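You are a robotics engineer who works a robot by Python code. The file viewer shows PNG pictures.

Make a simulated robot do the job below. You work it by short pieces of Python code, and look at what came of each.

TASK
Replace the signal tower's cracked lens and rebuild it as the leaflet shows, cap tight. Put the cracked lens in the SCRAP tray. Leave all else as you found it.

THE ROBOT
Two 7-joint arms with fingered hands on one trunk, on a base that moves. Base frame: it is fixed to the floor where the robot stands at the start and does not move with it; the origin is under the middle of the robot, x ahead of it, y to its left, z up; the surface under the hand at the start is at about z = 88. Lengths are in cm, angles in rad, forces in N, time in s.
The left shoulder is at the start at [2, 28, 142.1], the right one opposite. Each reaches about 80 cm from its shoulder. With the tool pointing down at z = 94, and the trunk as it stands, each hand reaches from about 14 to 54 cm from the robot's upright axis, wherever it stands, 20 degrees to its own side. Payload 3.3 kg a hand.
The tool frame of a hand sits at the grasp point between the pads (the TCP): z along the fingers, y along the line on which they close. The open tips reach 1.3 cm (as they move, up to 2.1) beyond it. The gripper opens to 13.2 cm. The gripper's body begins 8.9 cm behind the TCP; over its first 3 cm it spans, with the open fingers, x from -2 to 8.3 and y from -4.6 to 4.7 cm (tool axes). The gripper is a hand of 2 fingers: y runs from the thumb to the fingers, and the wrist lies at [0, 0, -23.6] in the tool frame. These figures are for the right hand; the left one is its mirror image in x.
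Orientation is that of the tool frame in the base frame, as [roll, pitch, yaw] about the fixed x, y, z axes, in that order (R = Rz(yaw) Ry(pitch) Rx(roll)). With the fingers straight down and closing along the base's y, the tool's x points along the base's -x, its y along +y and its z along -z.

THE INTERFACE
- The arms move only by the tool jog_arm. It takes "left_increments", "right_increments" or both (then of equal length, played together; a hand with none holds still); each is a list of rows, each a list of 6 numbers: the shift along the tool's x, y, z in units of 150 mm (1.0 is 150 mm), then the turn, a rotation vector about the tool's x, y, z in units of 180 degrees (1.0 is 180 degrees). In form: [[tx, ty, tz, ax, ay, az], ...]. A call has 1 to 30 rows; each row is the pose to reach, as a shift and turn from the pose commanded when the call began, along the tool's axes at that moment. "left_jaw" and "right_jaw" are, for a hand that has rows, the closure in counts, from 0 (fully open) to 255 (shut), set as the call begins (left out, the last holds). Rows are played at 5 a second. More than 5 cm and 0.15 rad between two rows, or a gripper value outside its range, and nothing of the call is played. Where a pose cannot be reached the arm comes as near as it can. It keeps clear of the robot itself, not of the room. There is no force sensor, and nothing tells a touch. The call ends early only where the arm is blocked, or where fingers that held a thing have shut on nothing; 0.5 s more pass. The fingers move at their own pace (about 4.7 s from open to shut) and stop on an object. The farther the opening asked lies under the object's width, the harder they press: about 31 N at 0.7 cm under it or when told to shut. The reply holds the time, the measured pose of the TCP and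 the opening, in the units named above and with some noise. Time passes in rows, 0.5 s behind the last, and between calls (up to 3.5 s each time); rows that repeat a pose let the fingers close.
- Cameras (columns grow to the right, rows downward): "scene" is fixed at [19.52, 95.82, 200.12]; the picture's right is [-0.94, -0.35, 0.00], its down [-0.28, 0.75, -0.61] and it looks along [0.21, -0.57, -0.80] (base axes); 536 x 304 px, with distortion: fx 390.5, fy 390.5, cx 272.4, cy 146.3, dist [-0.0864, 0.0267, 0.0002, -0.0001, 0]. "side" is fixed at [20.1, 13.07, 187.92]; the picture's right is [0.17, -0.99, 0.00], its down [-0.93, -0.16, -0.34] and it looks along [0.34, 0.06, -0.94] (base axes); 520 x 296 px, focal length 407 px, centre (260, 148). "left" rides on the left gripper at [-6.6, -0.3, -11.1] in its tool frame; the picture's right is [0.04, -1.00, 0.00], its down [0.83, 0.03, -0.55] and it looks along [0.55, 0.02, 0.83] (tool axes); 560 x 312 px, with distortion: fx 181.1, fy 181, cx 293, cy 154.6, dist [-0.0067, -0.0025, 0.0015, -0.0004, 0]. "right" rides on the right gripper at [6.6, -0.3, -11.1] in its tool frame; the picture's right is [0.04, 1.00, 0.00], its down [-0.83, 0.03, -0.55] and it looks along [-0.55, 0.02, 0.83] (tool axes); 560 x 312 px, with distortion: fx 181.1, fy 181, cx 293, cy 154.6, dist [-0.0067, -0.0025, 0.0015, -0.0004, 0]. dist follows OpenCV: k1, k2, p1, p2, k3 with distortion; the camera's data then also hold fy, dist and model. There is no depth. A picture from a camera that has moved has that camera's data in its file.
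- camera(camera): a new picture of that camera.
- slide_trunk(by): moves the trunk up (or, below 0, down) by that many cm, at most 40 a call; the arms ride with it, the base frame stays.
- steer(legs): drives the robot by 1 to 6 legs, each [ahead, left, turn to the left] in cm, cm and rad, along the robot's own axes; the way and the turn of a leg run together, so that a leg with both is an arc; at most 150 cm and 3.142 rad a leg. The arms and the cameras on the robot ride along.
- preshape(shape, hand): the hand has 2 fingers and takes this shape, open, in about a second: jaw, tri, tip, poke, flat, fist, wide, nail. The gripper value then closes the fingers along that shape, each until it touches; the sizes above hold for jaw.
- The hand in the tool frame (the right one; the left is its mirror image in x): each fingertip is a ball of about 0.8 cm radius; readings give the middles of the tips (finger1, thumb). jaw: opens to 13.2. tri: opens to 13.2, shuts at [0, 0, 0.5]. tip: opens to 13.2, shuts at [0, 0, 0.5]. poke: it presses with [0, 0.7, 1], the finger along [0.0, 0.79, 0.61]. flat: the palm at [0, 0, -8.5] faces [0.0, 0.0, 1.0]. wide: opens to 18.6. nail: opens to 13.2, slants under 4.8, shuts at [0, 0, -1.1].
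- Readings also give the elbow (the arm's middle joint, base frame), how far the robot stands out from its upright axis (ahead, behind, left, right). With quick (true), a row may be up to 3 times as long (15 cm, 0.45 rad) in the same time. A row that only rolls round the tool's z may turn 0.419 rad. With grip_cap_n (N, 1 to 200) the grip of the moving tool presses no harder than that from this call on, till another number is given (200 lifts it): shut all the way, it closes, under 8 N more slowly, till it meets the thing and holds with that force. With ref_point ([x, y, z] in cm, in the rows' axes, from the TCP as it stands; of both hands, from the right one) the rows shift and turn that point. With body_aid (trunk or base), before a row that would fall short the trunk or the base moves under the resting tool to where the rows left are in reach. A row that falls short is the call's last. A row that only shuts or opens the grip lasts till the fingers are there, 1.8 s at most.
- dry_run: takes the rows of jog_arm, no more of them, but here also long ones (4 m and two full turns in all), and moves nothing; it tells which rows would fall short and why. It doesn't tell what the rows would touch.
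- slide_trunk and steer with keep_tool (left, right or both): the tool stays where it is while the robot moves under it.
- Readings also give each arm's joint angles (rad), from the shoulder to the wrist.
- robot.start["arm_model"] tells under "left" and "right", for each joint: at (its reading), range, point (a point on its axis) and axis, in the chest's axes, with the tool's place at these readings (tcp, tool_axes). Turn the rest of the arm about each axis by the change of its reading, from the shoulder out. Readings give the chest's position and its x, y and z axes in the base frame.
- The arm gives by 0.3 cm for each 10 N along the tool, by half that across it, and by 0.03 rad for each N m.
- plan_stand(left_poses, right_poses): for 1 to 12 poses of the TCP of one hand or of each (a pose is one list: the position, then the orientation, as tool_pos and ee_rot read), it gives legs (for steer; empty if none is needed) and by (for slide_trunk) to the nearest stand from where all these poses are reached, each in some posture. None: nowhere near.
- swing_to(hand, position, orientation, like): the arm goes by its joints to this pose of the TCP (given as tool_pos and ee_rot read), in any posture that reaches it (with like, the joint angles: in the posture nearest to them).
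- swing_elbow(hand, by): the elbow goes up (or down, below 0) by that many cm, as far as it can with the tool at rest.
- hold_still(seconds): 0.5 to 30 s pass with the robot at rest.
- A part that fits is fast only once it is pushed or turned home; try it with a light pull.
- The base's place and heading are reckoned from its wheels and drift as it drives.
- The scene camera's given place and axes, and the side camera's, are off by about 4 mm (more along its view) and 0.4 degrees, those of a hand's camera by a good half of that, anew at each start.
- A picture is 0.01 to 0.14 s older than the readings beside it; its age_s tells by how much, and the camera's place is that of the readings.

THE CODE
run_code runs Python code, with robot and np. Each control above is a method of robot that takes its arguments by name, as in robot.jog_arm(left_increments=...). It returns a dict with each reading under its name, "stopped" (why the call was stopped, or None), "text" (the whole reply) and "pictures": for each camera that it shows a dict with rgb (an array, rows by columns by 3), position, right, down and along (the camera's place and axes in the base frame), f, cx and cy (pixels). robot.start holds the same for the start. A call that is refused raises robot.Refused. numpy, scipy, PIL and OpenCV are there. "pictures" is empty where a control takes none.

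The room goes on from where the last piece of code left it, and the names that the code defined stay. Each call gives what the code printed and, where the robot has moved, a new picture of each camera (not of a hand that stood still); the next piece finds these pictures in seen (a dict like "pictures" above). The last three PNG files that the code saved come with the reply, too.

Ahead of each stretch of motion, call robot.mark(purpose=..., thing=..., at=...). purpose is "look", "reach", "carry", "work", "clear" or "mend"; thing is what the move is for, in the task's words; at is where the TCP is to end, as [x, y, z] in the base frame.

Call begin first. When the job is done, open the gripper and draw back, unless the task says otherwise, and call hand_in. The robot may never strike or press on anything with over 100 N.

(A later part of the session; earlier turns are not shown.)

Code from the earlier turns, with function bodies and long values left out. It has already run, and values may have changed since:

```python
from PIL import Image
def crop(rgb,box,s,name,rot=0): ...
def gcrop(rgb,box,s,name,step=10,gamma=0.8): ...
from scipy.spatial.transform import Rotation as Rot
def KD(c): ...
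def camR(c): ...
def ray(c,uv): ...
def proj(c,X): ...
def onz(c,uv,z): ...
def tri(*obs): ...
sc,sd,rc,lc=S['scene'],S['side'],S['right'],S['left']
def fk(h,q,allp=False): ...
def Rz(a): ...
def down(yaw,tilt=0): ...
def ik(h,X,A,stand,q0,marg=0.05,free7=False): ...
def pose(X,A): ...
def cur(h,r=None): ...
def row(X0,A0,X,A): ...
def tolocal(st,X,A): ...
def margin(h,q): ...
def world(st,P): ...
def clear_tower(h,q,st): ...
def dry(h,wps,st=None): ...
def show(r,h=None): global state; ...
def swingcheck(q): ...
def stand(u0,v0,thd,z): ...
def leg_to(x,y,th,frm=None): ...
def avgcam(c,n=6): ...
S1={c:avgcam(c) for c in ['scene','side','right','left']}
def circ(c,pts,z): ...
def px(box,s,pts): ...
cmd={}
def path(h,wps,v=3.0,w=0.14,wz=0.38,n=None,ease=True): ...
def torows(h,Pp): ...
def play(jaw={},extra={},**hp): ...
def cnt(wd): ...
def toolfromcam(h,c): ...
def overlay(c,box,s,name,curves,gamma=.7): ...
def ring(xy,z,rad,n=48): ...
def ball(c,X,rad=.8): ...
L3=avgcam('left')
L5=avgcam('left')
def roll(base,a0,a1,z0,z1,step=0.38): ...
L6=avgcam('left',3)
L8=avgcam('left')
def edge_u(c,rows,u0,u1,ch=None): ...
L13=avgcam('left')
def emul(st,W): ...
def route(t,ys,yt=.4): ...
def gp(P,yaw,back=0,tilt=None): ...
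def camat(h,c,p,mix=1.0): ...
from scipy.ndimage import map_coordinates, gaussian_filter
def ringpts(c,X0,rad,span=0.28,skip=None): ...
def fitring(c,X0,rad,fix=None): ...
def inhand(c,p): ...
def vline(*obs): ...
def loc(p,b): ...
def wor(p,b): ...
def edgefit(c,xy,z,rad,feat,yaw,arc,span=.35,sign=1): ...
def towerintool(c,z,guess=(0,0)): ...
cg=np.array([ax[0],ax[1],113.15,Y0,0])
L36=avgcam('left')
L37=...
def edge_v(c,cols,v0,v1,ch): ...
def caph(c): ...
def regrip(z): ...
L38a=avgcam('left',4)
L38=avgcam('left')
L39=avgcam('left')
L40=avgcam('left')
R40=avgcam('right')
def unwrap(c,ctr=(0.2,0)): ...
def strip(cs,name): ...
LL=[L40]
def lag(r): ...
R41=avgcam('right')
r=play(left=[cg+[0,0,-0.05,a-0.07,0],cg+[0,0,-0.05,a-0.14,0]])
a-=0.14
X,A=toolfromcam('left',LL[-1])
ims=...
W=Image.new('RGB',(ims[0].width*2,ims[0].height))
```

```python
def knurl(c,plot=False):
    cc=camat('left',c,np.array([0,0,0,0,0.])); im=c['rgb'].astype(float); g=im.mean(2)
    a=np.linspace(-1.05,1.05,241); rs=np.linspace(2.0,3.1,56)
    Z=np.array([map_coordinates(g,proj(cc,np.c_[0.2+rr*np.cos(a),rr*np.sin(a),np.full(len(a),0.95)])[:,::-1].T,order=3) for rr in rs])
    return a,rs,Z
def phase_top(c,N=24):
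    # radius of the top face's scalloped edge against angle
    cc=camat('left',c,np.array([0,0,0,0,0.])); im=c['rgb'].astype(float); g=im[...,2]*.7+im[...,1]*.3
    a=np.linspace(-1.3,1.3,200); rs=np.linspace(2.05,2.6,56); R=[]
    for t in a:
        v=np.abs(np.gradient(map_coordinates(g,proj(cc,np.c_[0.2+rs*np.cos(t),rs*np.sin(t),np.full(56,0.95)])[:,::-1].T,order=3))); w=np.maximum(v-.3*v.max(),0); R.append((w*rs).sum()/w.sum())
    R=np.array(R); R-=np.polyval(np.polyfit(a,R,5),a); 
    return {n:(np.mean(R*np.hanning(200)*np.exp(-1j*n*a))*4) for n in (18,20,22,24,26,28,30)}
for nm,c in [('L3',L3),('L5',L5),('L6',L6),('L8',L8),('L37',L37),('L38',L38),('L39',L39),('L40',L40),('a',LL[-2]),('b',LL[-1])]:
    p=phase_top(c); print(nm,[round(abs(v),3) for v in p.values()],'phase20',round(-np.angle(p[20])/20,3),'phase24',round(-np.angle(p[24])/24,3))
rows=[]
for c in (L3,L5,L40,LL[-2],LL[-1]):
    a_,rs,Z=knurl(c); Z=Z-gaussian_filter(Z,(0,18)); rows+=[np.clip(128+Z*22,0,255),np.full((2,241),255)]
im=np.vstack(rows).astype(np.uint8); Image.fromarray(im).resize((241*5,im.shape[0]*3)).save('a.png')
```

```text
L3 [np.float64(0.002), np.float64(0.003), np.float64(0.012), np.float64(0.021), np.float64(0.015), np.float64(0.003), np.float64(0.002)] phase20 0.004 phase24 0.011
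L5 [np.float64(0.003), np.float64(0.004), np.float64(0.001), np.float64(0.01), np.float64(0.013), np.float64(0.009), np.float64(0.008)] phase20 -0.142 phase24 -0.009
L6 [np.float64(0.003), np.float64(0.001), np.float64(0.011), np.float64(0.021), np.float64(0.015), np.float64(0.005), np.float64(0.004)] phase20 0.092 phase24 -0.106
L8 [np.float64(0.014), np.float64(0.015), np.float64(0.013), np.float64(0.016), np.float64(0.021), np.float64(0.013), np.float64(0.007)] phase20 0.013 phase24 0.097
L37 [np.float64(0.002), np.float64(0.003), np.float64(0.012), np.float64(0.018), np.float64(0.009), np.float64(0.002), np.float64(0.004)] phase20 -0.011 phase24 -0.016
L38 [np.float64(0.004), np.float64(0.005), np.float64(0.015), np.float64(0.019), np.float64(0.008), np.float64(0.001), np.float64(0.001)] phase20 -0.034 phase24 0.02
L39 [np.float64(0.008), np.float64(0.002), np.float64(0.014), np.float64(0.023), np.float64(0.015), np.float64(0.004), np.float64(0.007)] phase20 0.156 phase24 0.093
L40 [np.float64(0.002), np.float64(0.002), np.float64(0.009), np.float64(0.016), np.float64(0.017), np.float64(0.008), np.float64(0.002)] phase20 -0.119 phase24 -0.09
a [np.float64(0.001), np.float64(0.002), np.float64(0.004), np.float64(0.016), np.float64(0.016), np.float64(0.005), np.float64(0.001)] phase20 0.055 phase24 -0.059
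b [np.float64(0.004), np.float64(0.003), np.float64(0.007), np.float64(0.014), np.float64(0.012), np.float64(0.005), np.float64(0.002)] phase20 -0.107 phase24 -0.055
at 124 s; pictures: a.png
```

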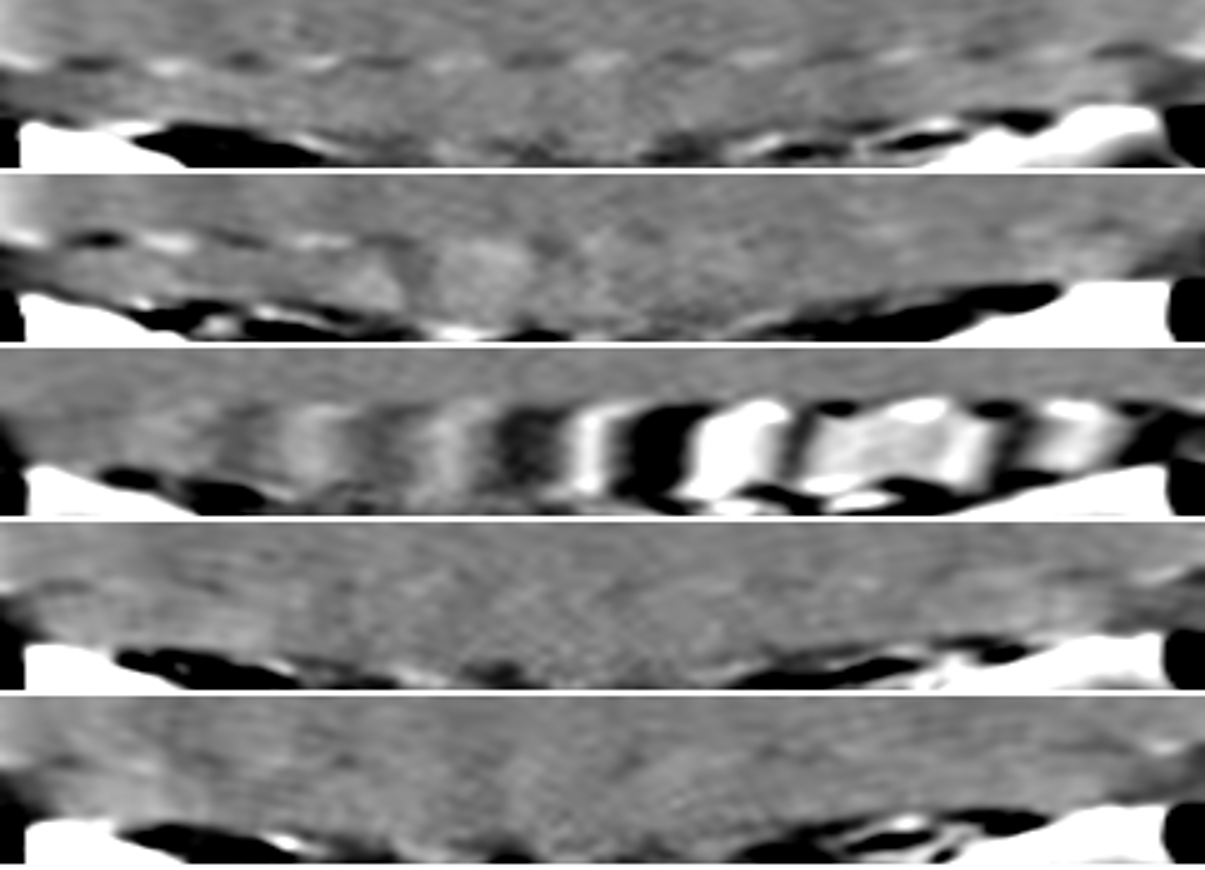

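```python
def unw(c,ch,a0=-1.2,a1=1.2):
    cc=camat('left',c,np.array([0,0,0,0,0.])); g=c['rgb'].astype(float)@np.array(ch)
    a=np.linspace(a0,a1,300); rs=np.linspace(2.05,2.75,36)
    return np.array([map_coordinates(g,proj(cc,np.c_[0.2+rr*np.cos(a),rr*np.sin(a),np.full(len(a),0.95)])[:,::-1].T,order=3) for rr in rs])
LL[-1]=avgcam('left',20)
def showunw(cs,name):
    rows=[]
    for c in cs:
        Z=unw(c,[0,0,1]); Z=Z-gaussian_filter(Z,(0,16)); Z=gaussian_filter(Z,(1,2)); rows+=[np.clip(128+Z*40,0,255),np.full((2,300),255)]
    im=np.vstack(rows).astype(np.uint8); Image.fromarray(im).resize((1200,im.shape[0]*4)).save(name)
showunw((L3,L39,LL[-2],LL[-1]),'a.png')
p=phase_top(LL[-1]); print(abs(p[24]),-np.angle(p[24])/24)
```

```text
0.017411163149511577 -0.05702854177600491
at 124 s; pictures: a.png
```

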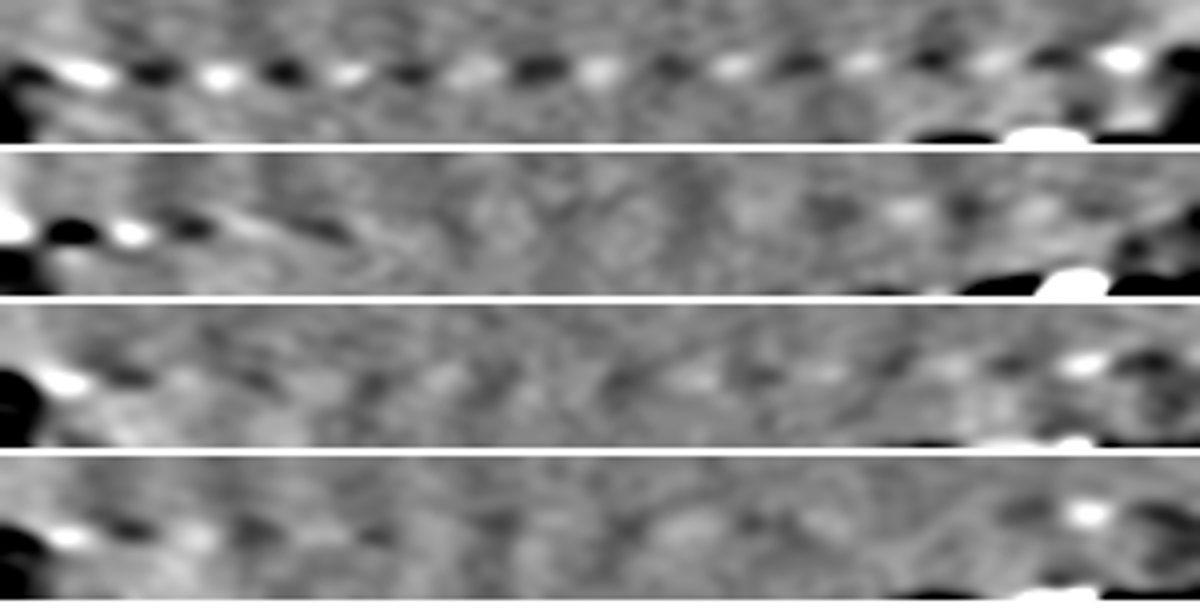

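```python
def status(c):
    X,A=toolfromcam('left',c); p=phase_top(c); return Rot.from_matrix(A@down(*cmd['left'][3:]).T).as_rotvec()[2],-np.angle(p[24])/24,abs(p[24])
ph=-0.057
for k in range(2):
    r=play(left=[cg+[0,0,-0.06,a-0.09,0],cg+[0,0,-0.06,a-0.18,0]]); a-=0.18
    LL.append(avgcam('left',10)); s=status(LL[-1]); print('a',round(a,2),'lag',round(lag(r),4),np.round(s,4))
    if s[0]>0.028 or abs(s[1]-ph)>0.04: break
    ph=s[1]
showunw(LL[1:],'a.png')
```

```text
stopped: None clock 124.2
left [48.85, 20.18, 113.0] [-3.136, -0.002, 1.53] w 4.85 [[-0.03, 3.26, 0.54], [-0.04, -3.24, 0.33]] [-0.883, 2.463, 0.579, 2.07, -0.89, 0.232, -2.62]
   err [-0.06 -0.02 -0.09] [0.002 0.005 0.032]
["left joints allow a turn about the tool's z of: [0.349, -5.585]"]
a 0.17 lag 0.0324 [ 0.0322 -0.0318  0.0179]
at 124 s; pictures: scene, left, side, a.png
```

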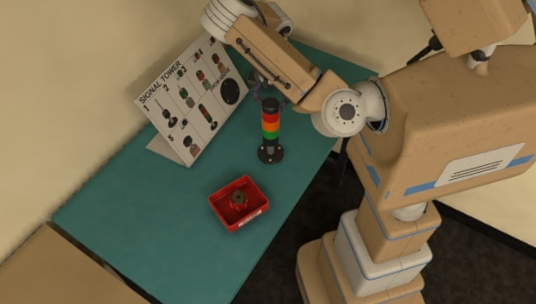

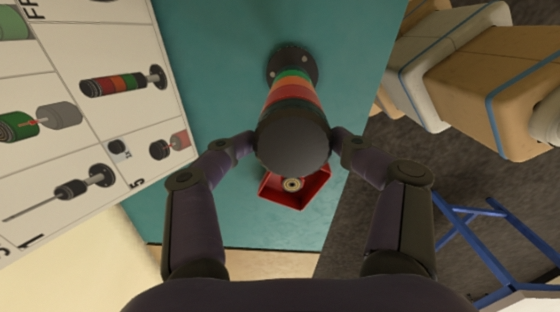

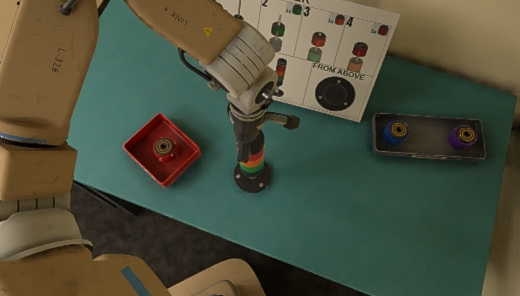

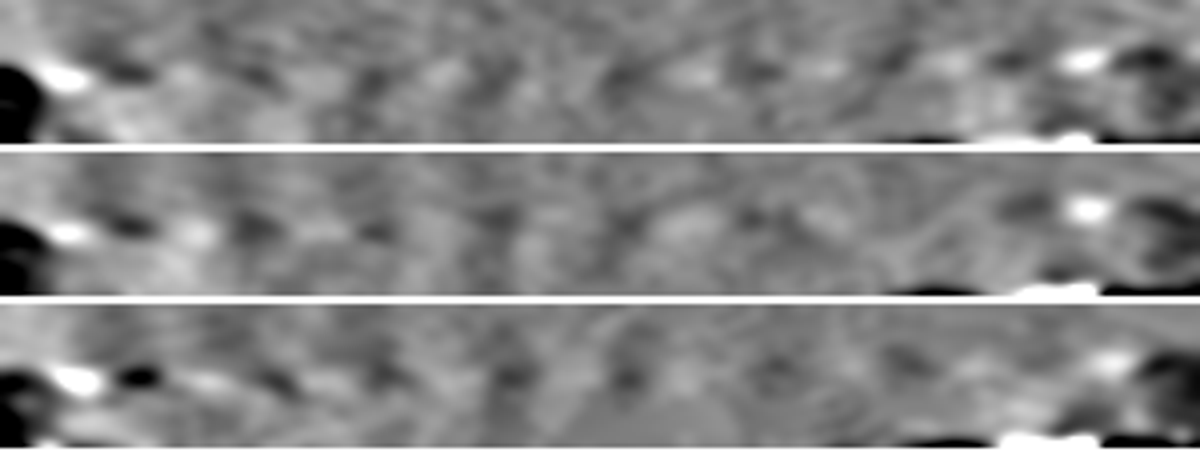

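```python
r=play(left=[cg+[0,0,-0.06,a-0.08,0]]); a-=0.08
LL.append(avgcam('left',10)); s2=status(LL[-1]); print('a',round(a,2),'lag',round(lag(r),4),np.round(s2,4),'cap moved',0.08-(s2[0]-s[0])-(s2[1]-s[1]))
showunw(LL[1:],'a.png')
```

```text
stopped: None clock 124.8
left [48.85, 20.16, 113.0] [-3.137, -0.004, 1.449] w 4.85 [[-0.03, 3.26, 0.54], [-0.04, -3.24, 0.33]] [-0.88, 2.468, 0.571, 2.068, -0.881, 0.234, -2.697]
   err [-0.06 -0.04 -0.09] [0.005 0.004 0.031]
["left joints allow a turn about the tool's z of: [0.175, -5.76]"]
a 0.09 lag 0.0314 [ 0.0329 -0.0019  0.0236] cap moved 0.049319488170626424
at 125 s; pictures: scene, left, side, a.png
```

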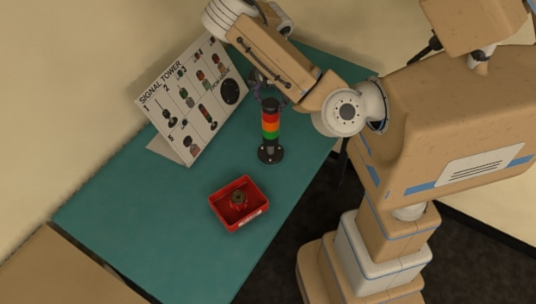

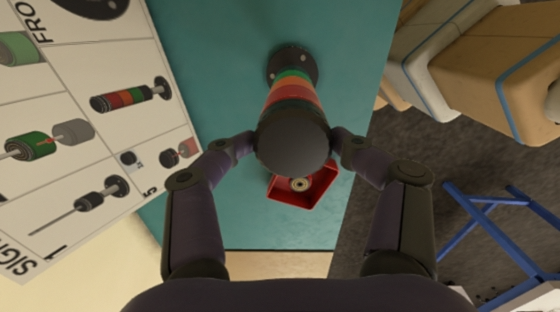

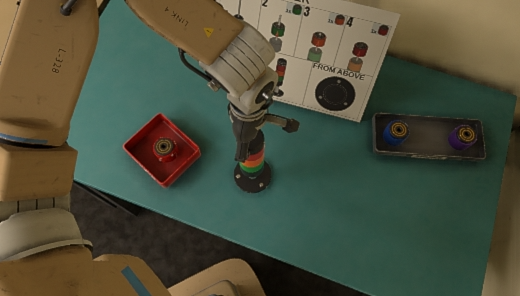

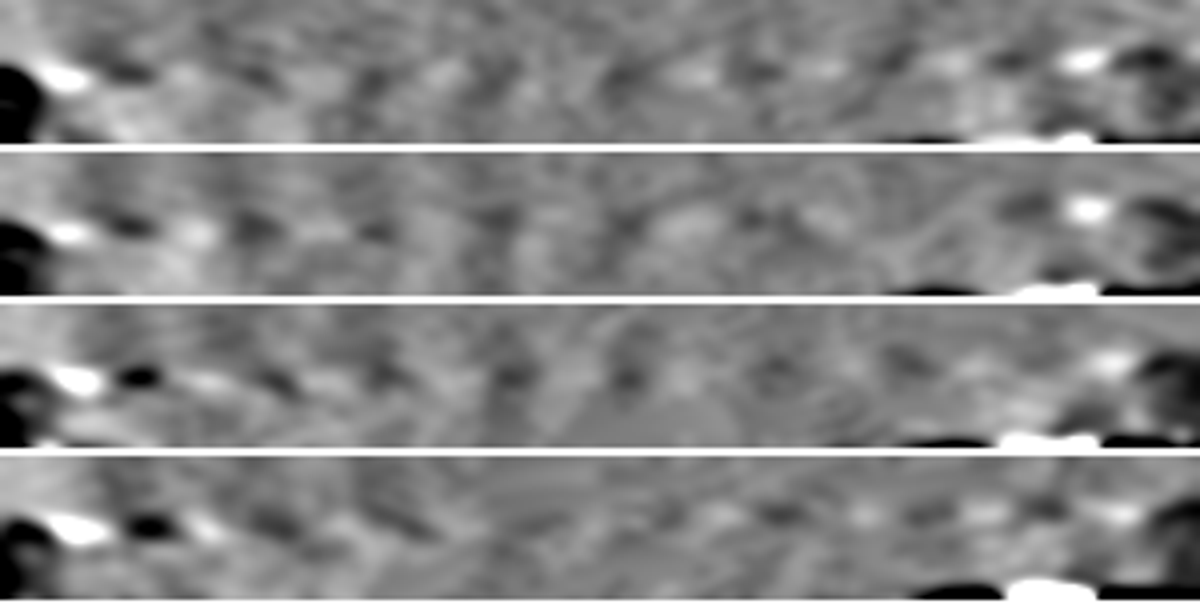

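```python
r=play(left=[cg+[0,0,-0.06,a-0.09,0],cg+[0,0,-0.06,a-0.18,0]]); a-=0.18
LL.append(avgcam('left',12)); s3=status(LL[-1]); slip=(s3[1]-s2[1]+0.03)%(2*np.pi/24)-0.03
print('a',round(a,2),'lag',round(lag(r),4),np.round(s3,4),'slip',slip,'cap moved',0.18-(s3[0]-s2[0])-slip)
showunw(LL[2:],'a.png')
```

```text
stopped: None clock 125.7
left [48.88, 20.17, 113.03] [-3.14, -0.002, 1.277] w 4.84 [[-0.03, 3.26, 0.54], [-0.04, -3.24, 0.33]] [-0.869, 2.478, 0.55, 2.072, -0.86, 0.236, -2.866]
   err [-0.03 -0.03 -0.06] [0.002 0.001 0.039]
["left joints allow a turn about the tool's z of: [0.0, -5.934]"]
a -0.09 lag 0.0394 [0.0384 0.0597 0.0185] slip 0.061580376069892084 cap moved 0.1129613996956908
at 126 s; pictures: scene, left, side, a.png
```

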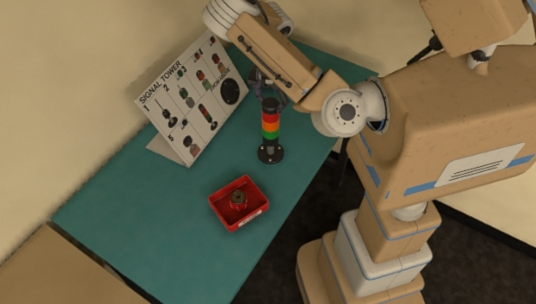

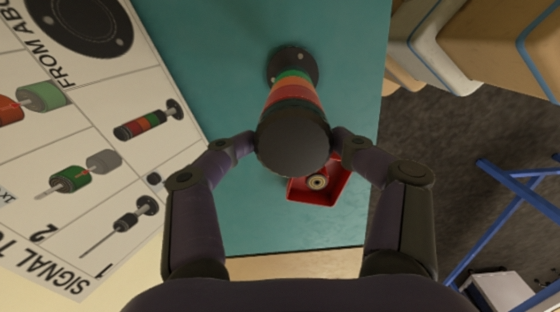

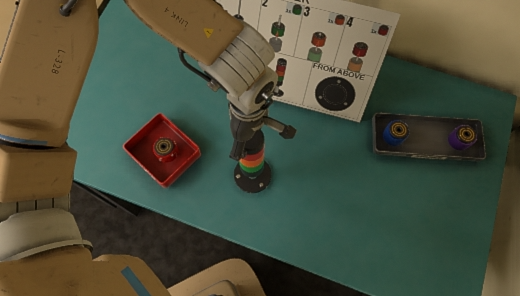

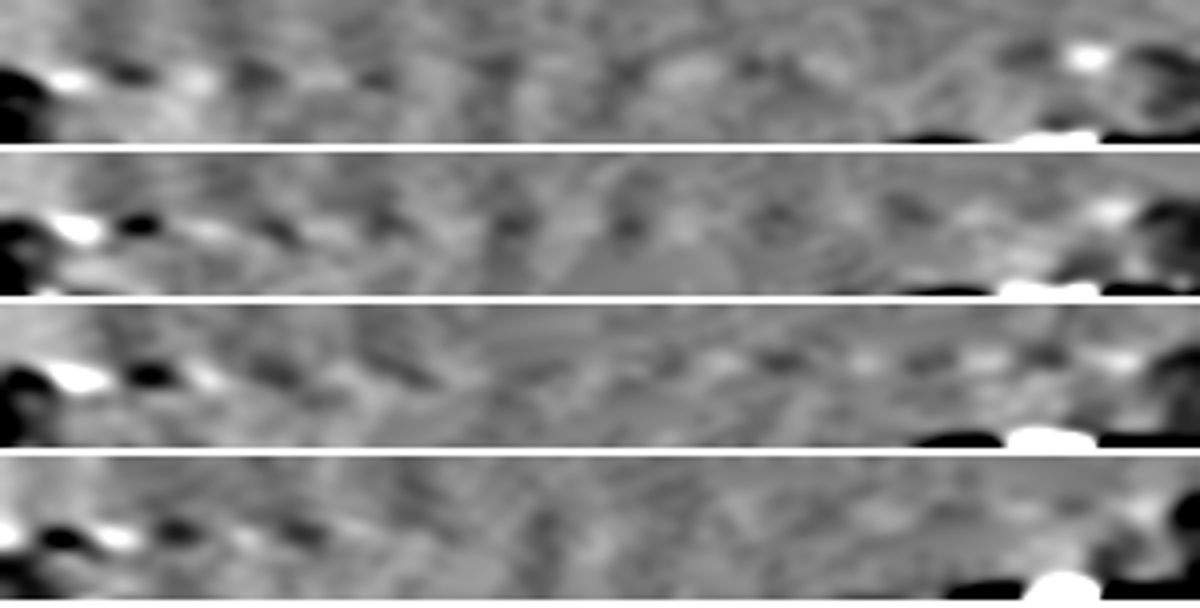

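```python
end=np.array([43.5,22.5,127,cmd['left'][3]+0.25,0])
Pp=path('left',[cmd['left']+[0,0,4.5,0,0],end],v=2.5)
print(robot.dry_run(left_increments=torows('left',Pp))['text'])
robot.mark(purpose='clear',thing="signal tower's cap",at=end[:3].tolist())
r=play(left=[cmd['left']],jaw={'left':cnt(7)})
r=play(left=Pp,jaw={'left':cnt(10)})
C50=avgcam('scene',12);D50=avgcam('side',12);L50=avgcam('left');R50=avgcam('right'); print('h',caph(R50))
def pair(a,b,box,s,name):
    ims=[gcrop(c['rgb'],box,s,None) for c in (a,b)]; W=Image.new('RGB',(ims[0].width*2,ims[0].height)); W.paste(ims[0],(0,0)); W.paste(ims[1],(ims[0].width,0)); W.save(name)
pair(sc,C50,(248,90,292,168),12,'a.png'); pair(sd,D50,(225,118,278,198),12,'b.png')
overlay(R50,(425,70,545,200),8,'c.png',[])
for c in (sc,C50): print(edge_v(c,(267,274),92,100,[0,1,0]),edge_v(c,(267,274),160,168,[0,1,0]))
```

```text
every row is in reach
left fingertips at the last pose, as now bent (base frame): [[46.7, 22.3, 126.5], [40.3, 22.8, 126.6]]
stopped: None clock 127.6
left [48.86, 20.2, 113.06] [-3.138, -0.002, 1.237] w 7.01 [[-0.04, 4.27, 0.5], [-0.05, -4.37, 0.47]] [-0.866, 2.478, 0.546, 2.075, -0.859, 0.234, -2.902]
   err [-0.05  0.   -0.03] [ 0.003  0.003 -0.001]
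["left joints allow a turn about the tool's z of: [0.0, -5.934]"]
stopped: None clock 129.5
left [43.32, 22.51, 127.18] [3.141, 0.001, 1.487] w 9.67 [[0.03, 5.8, 0.47], [0.05, -5.9, 0.56]] [-0.464, 2.424, 0.792, 2.276, -1.115, 0.614, -2.485]
   err [-0.18  0.01  0.18] [-0.001 -0.001 -0.001]
["left joints allow a turn about the tool's z of: [0.524, -5.411]"]
h 35.55
96.62242268041238 162.6252653927813
96.16580645161291 162.6427038626609
at 130 s; pictures: scene, left, side, a.png, b.png, c.png
```

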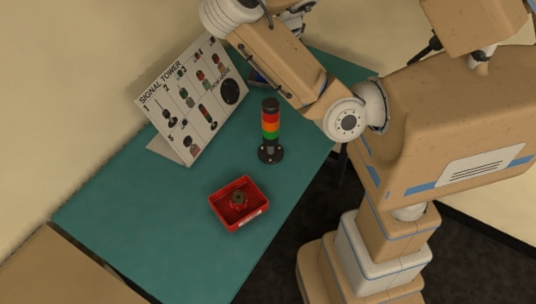

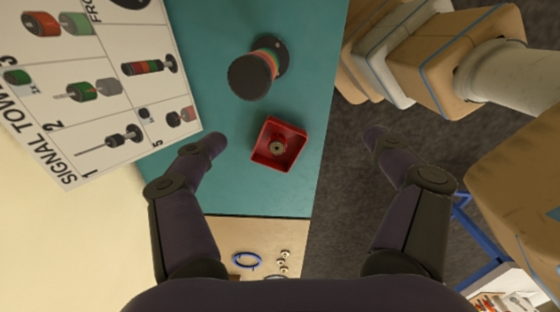

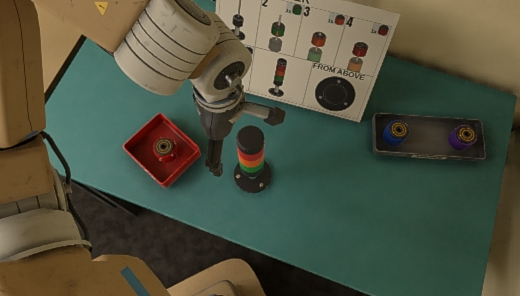

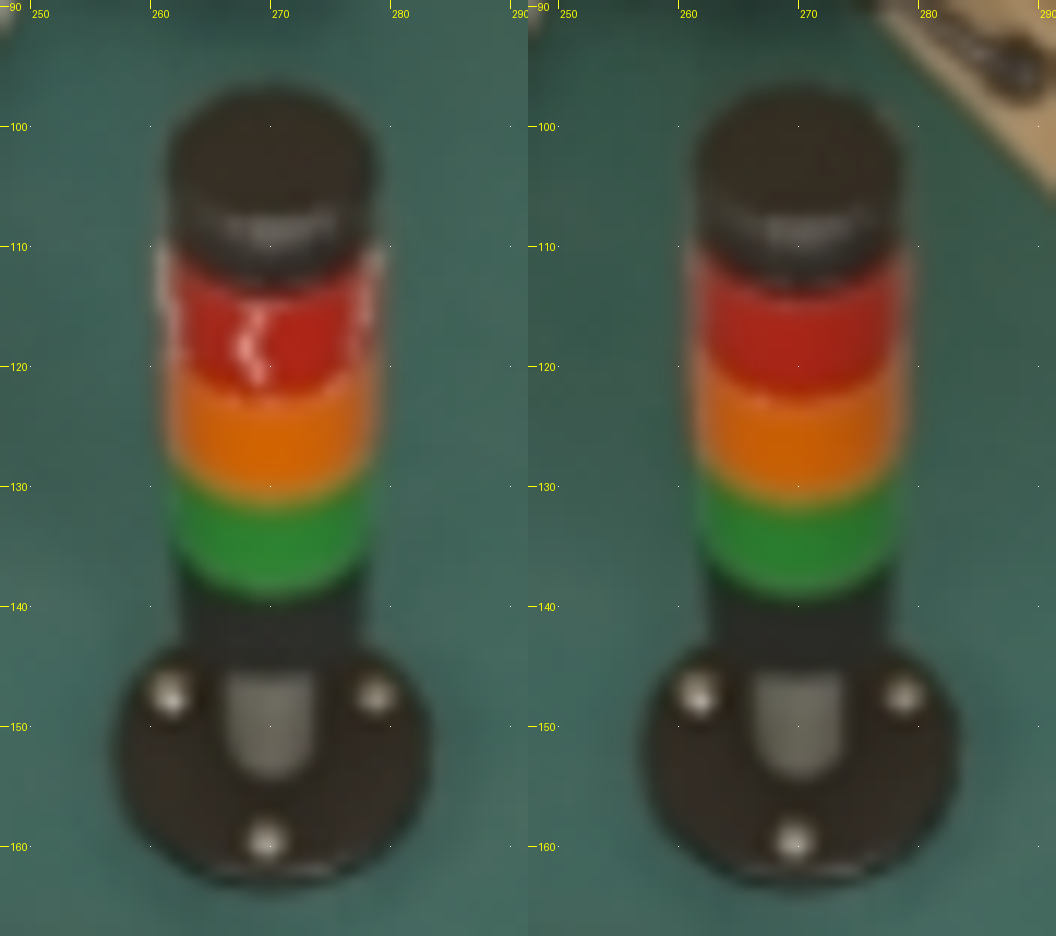

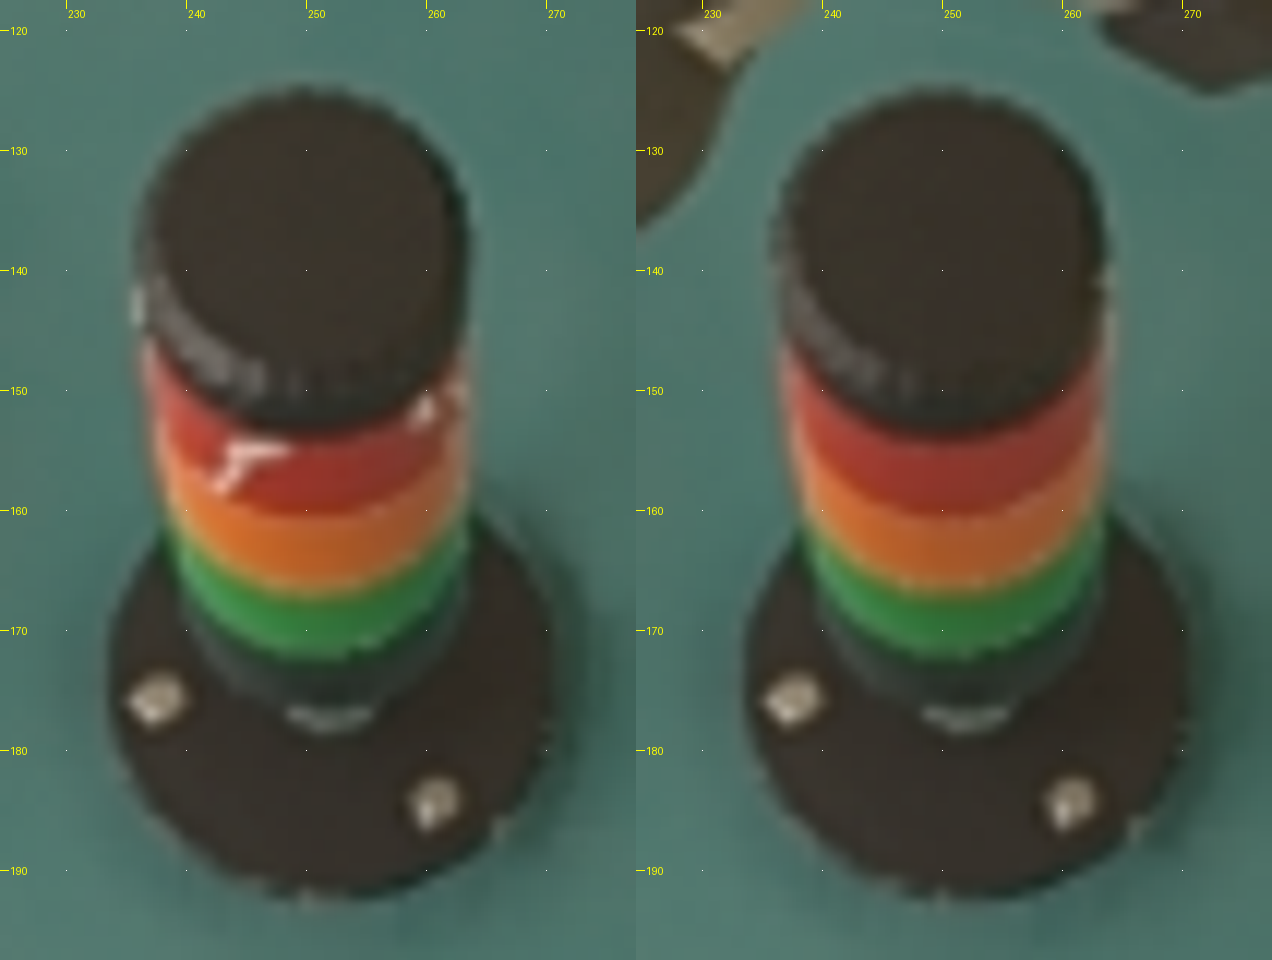

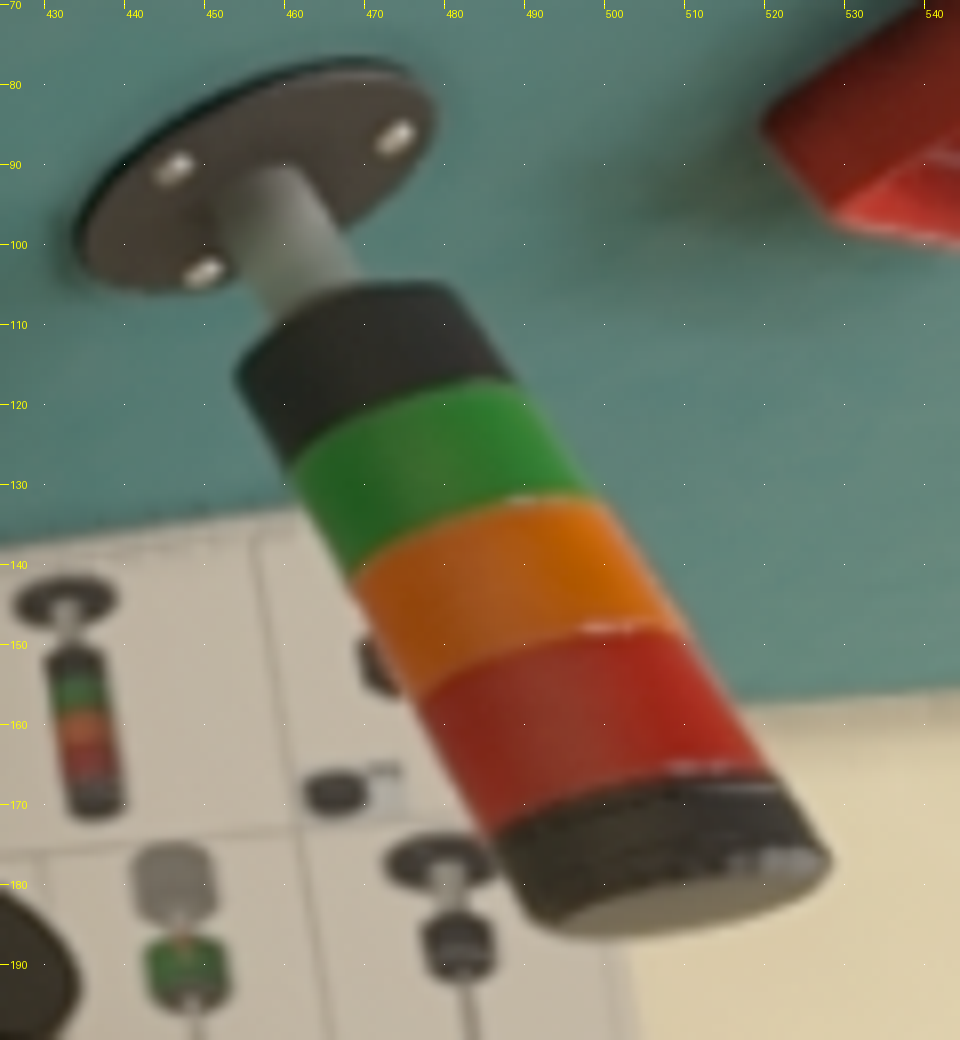

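```python
for c in (sc,C50): print('scene cap bottom',round(edge_v(c,(271,275),111,118,[1,0,0]),2),'top',round(edge_v(c,(267,274),94,100,[-1,1,0]),2))
for c in (sd,D50): print('side top',round(edge_v(c,(246,255),120,129,[0,1,0]),2),'bottom',round(edge_v(c,(250,256),151,158,[1,0,0]),2))
W=Image.new('RGB',(1200,1200))
for i,c in enumerate((S1['side'],D50)): W.paste(Image.fromarray(c['rgb']).crop((110,0,510,200)).resize((1200,600),Image.BICUBIC),(0,600*i))
W.save('a.png')
```

```text
scene cap bottom 113.81 top 96.84
scene cap bottom 113.9 top 96.81
side top 125.18 bottom 154.0
side top 125.31 bottom 154.1
at 130 s; pictures: a.png
```

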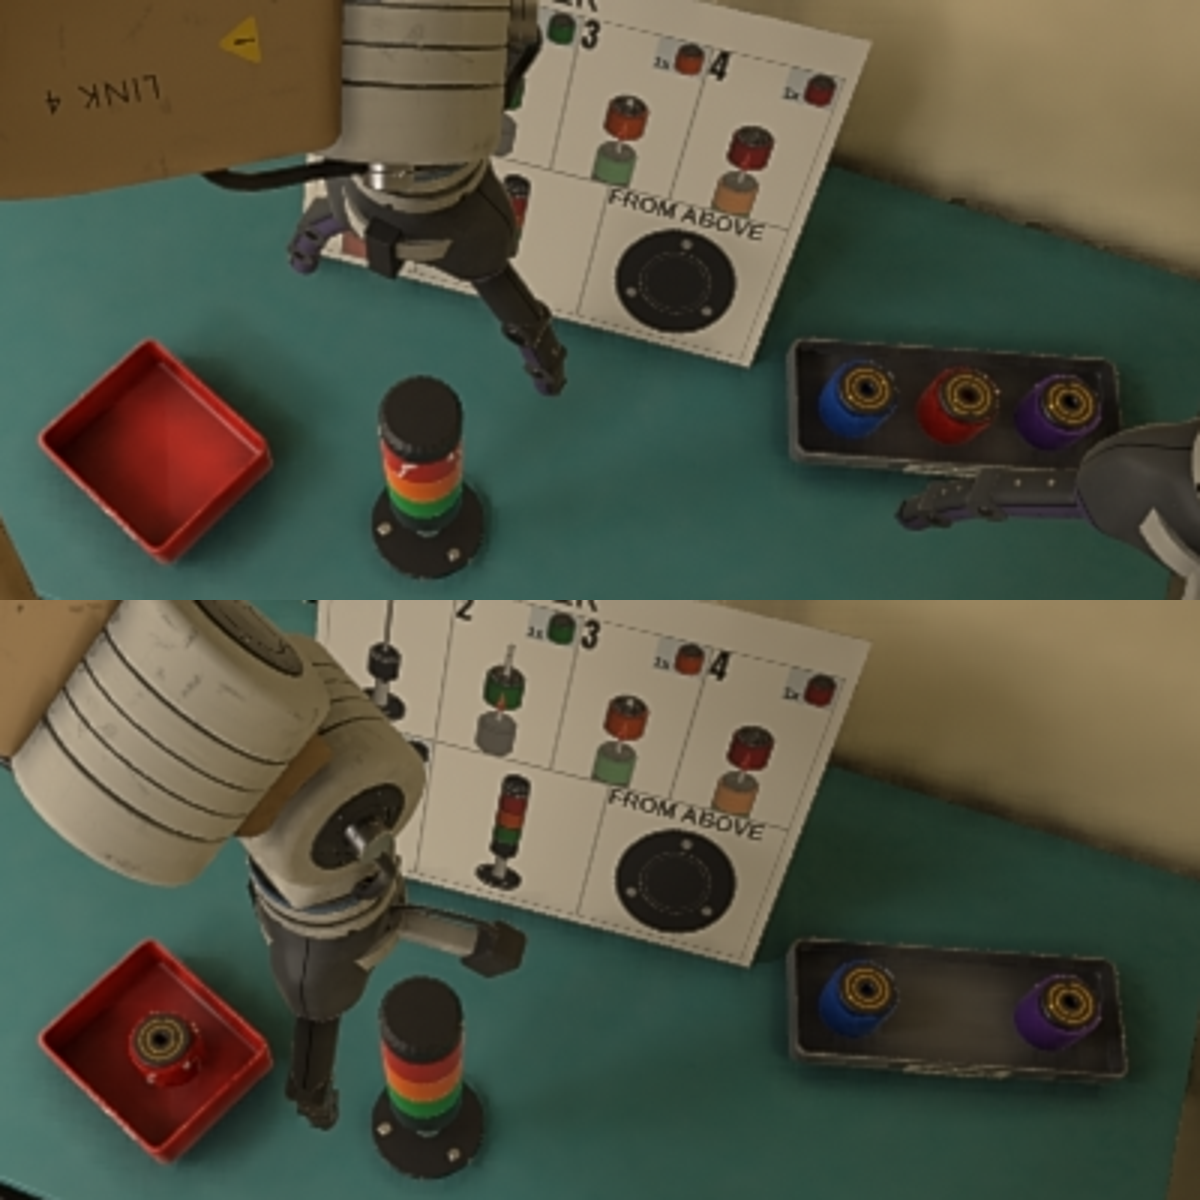

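Request:
hand_in()

```text
Handed in.
```

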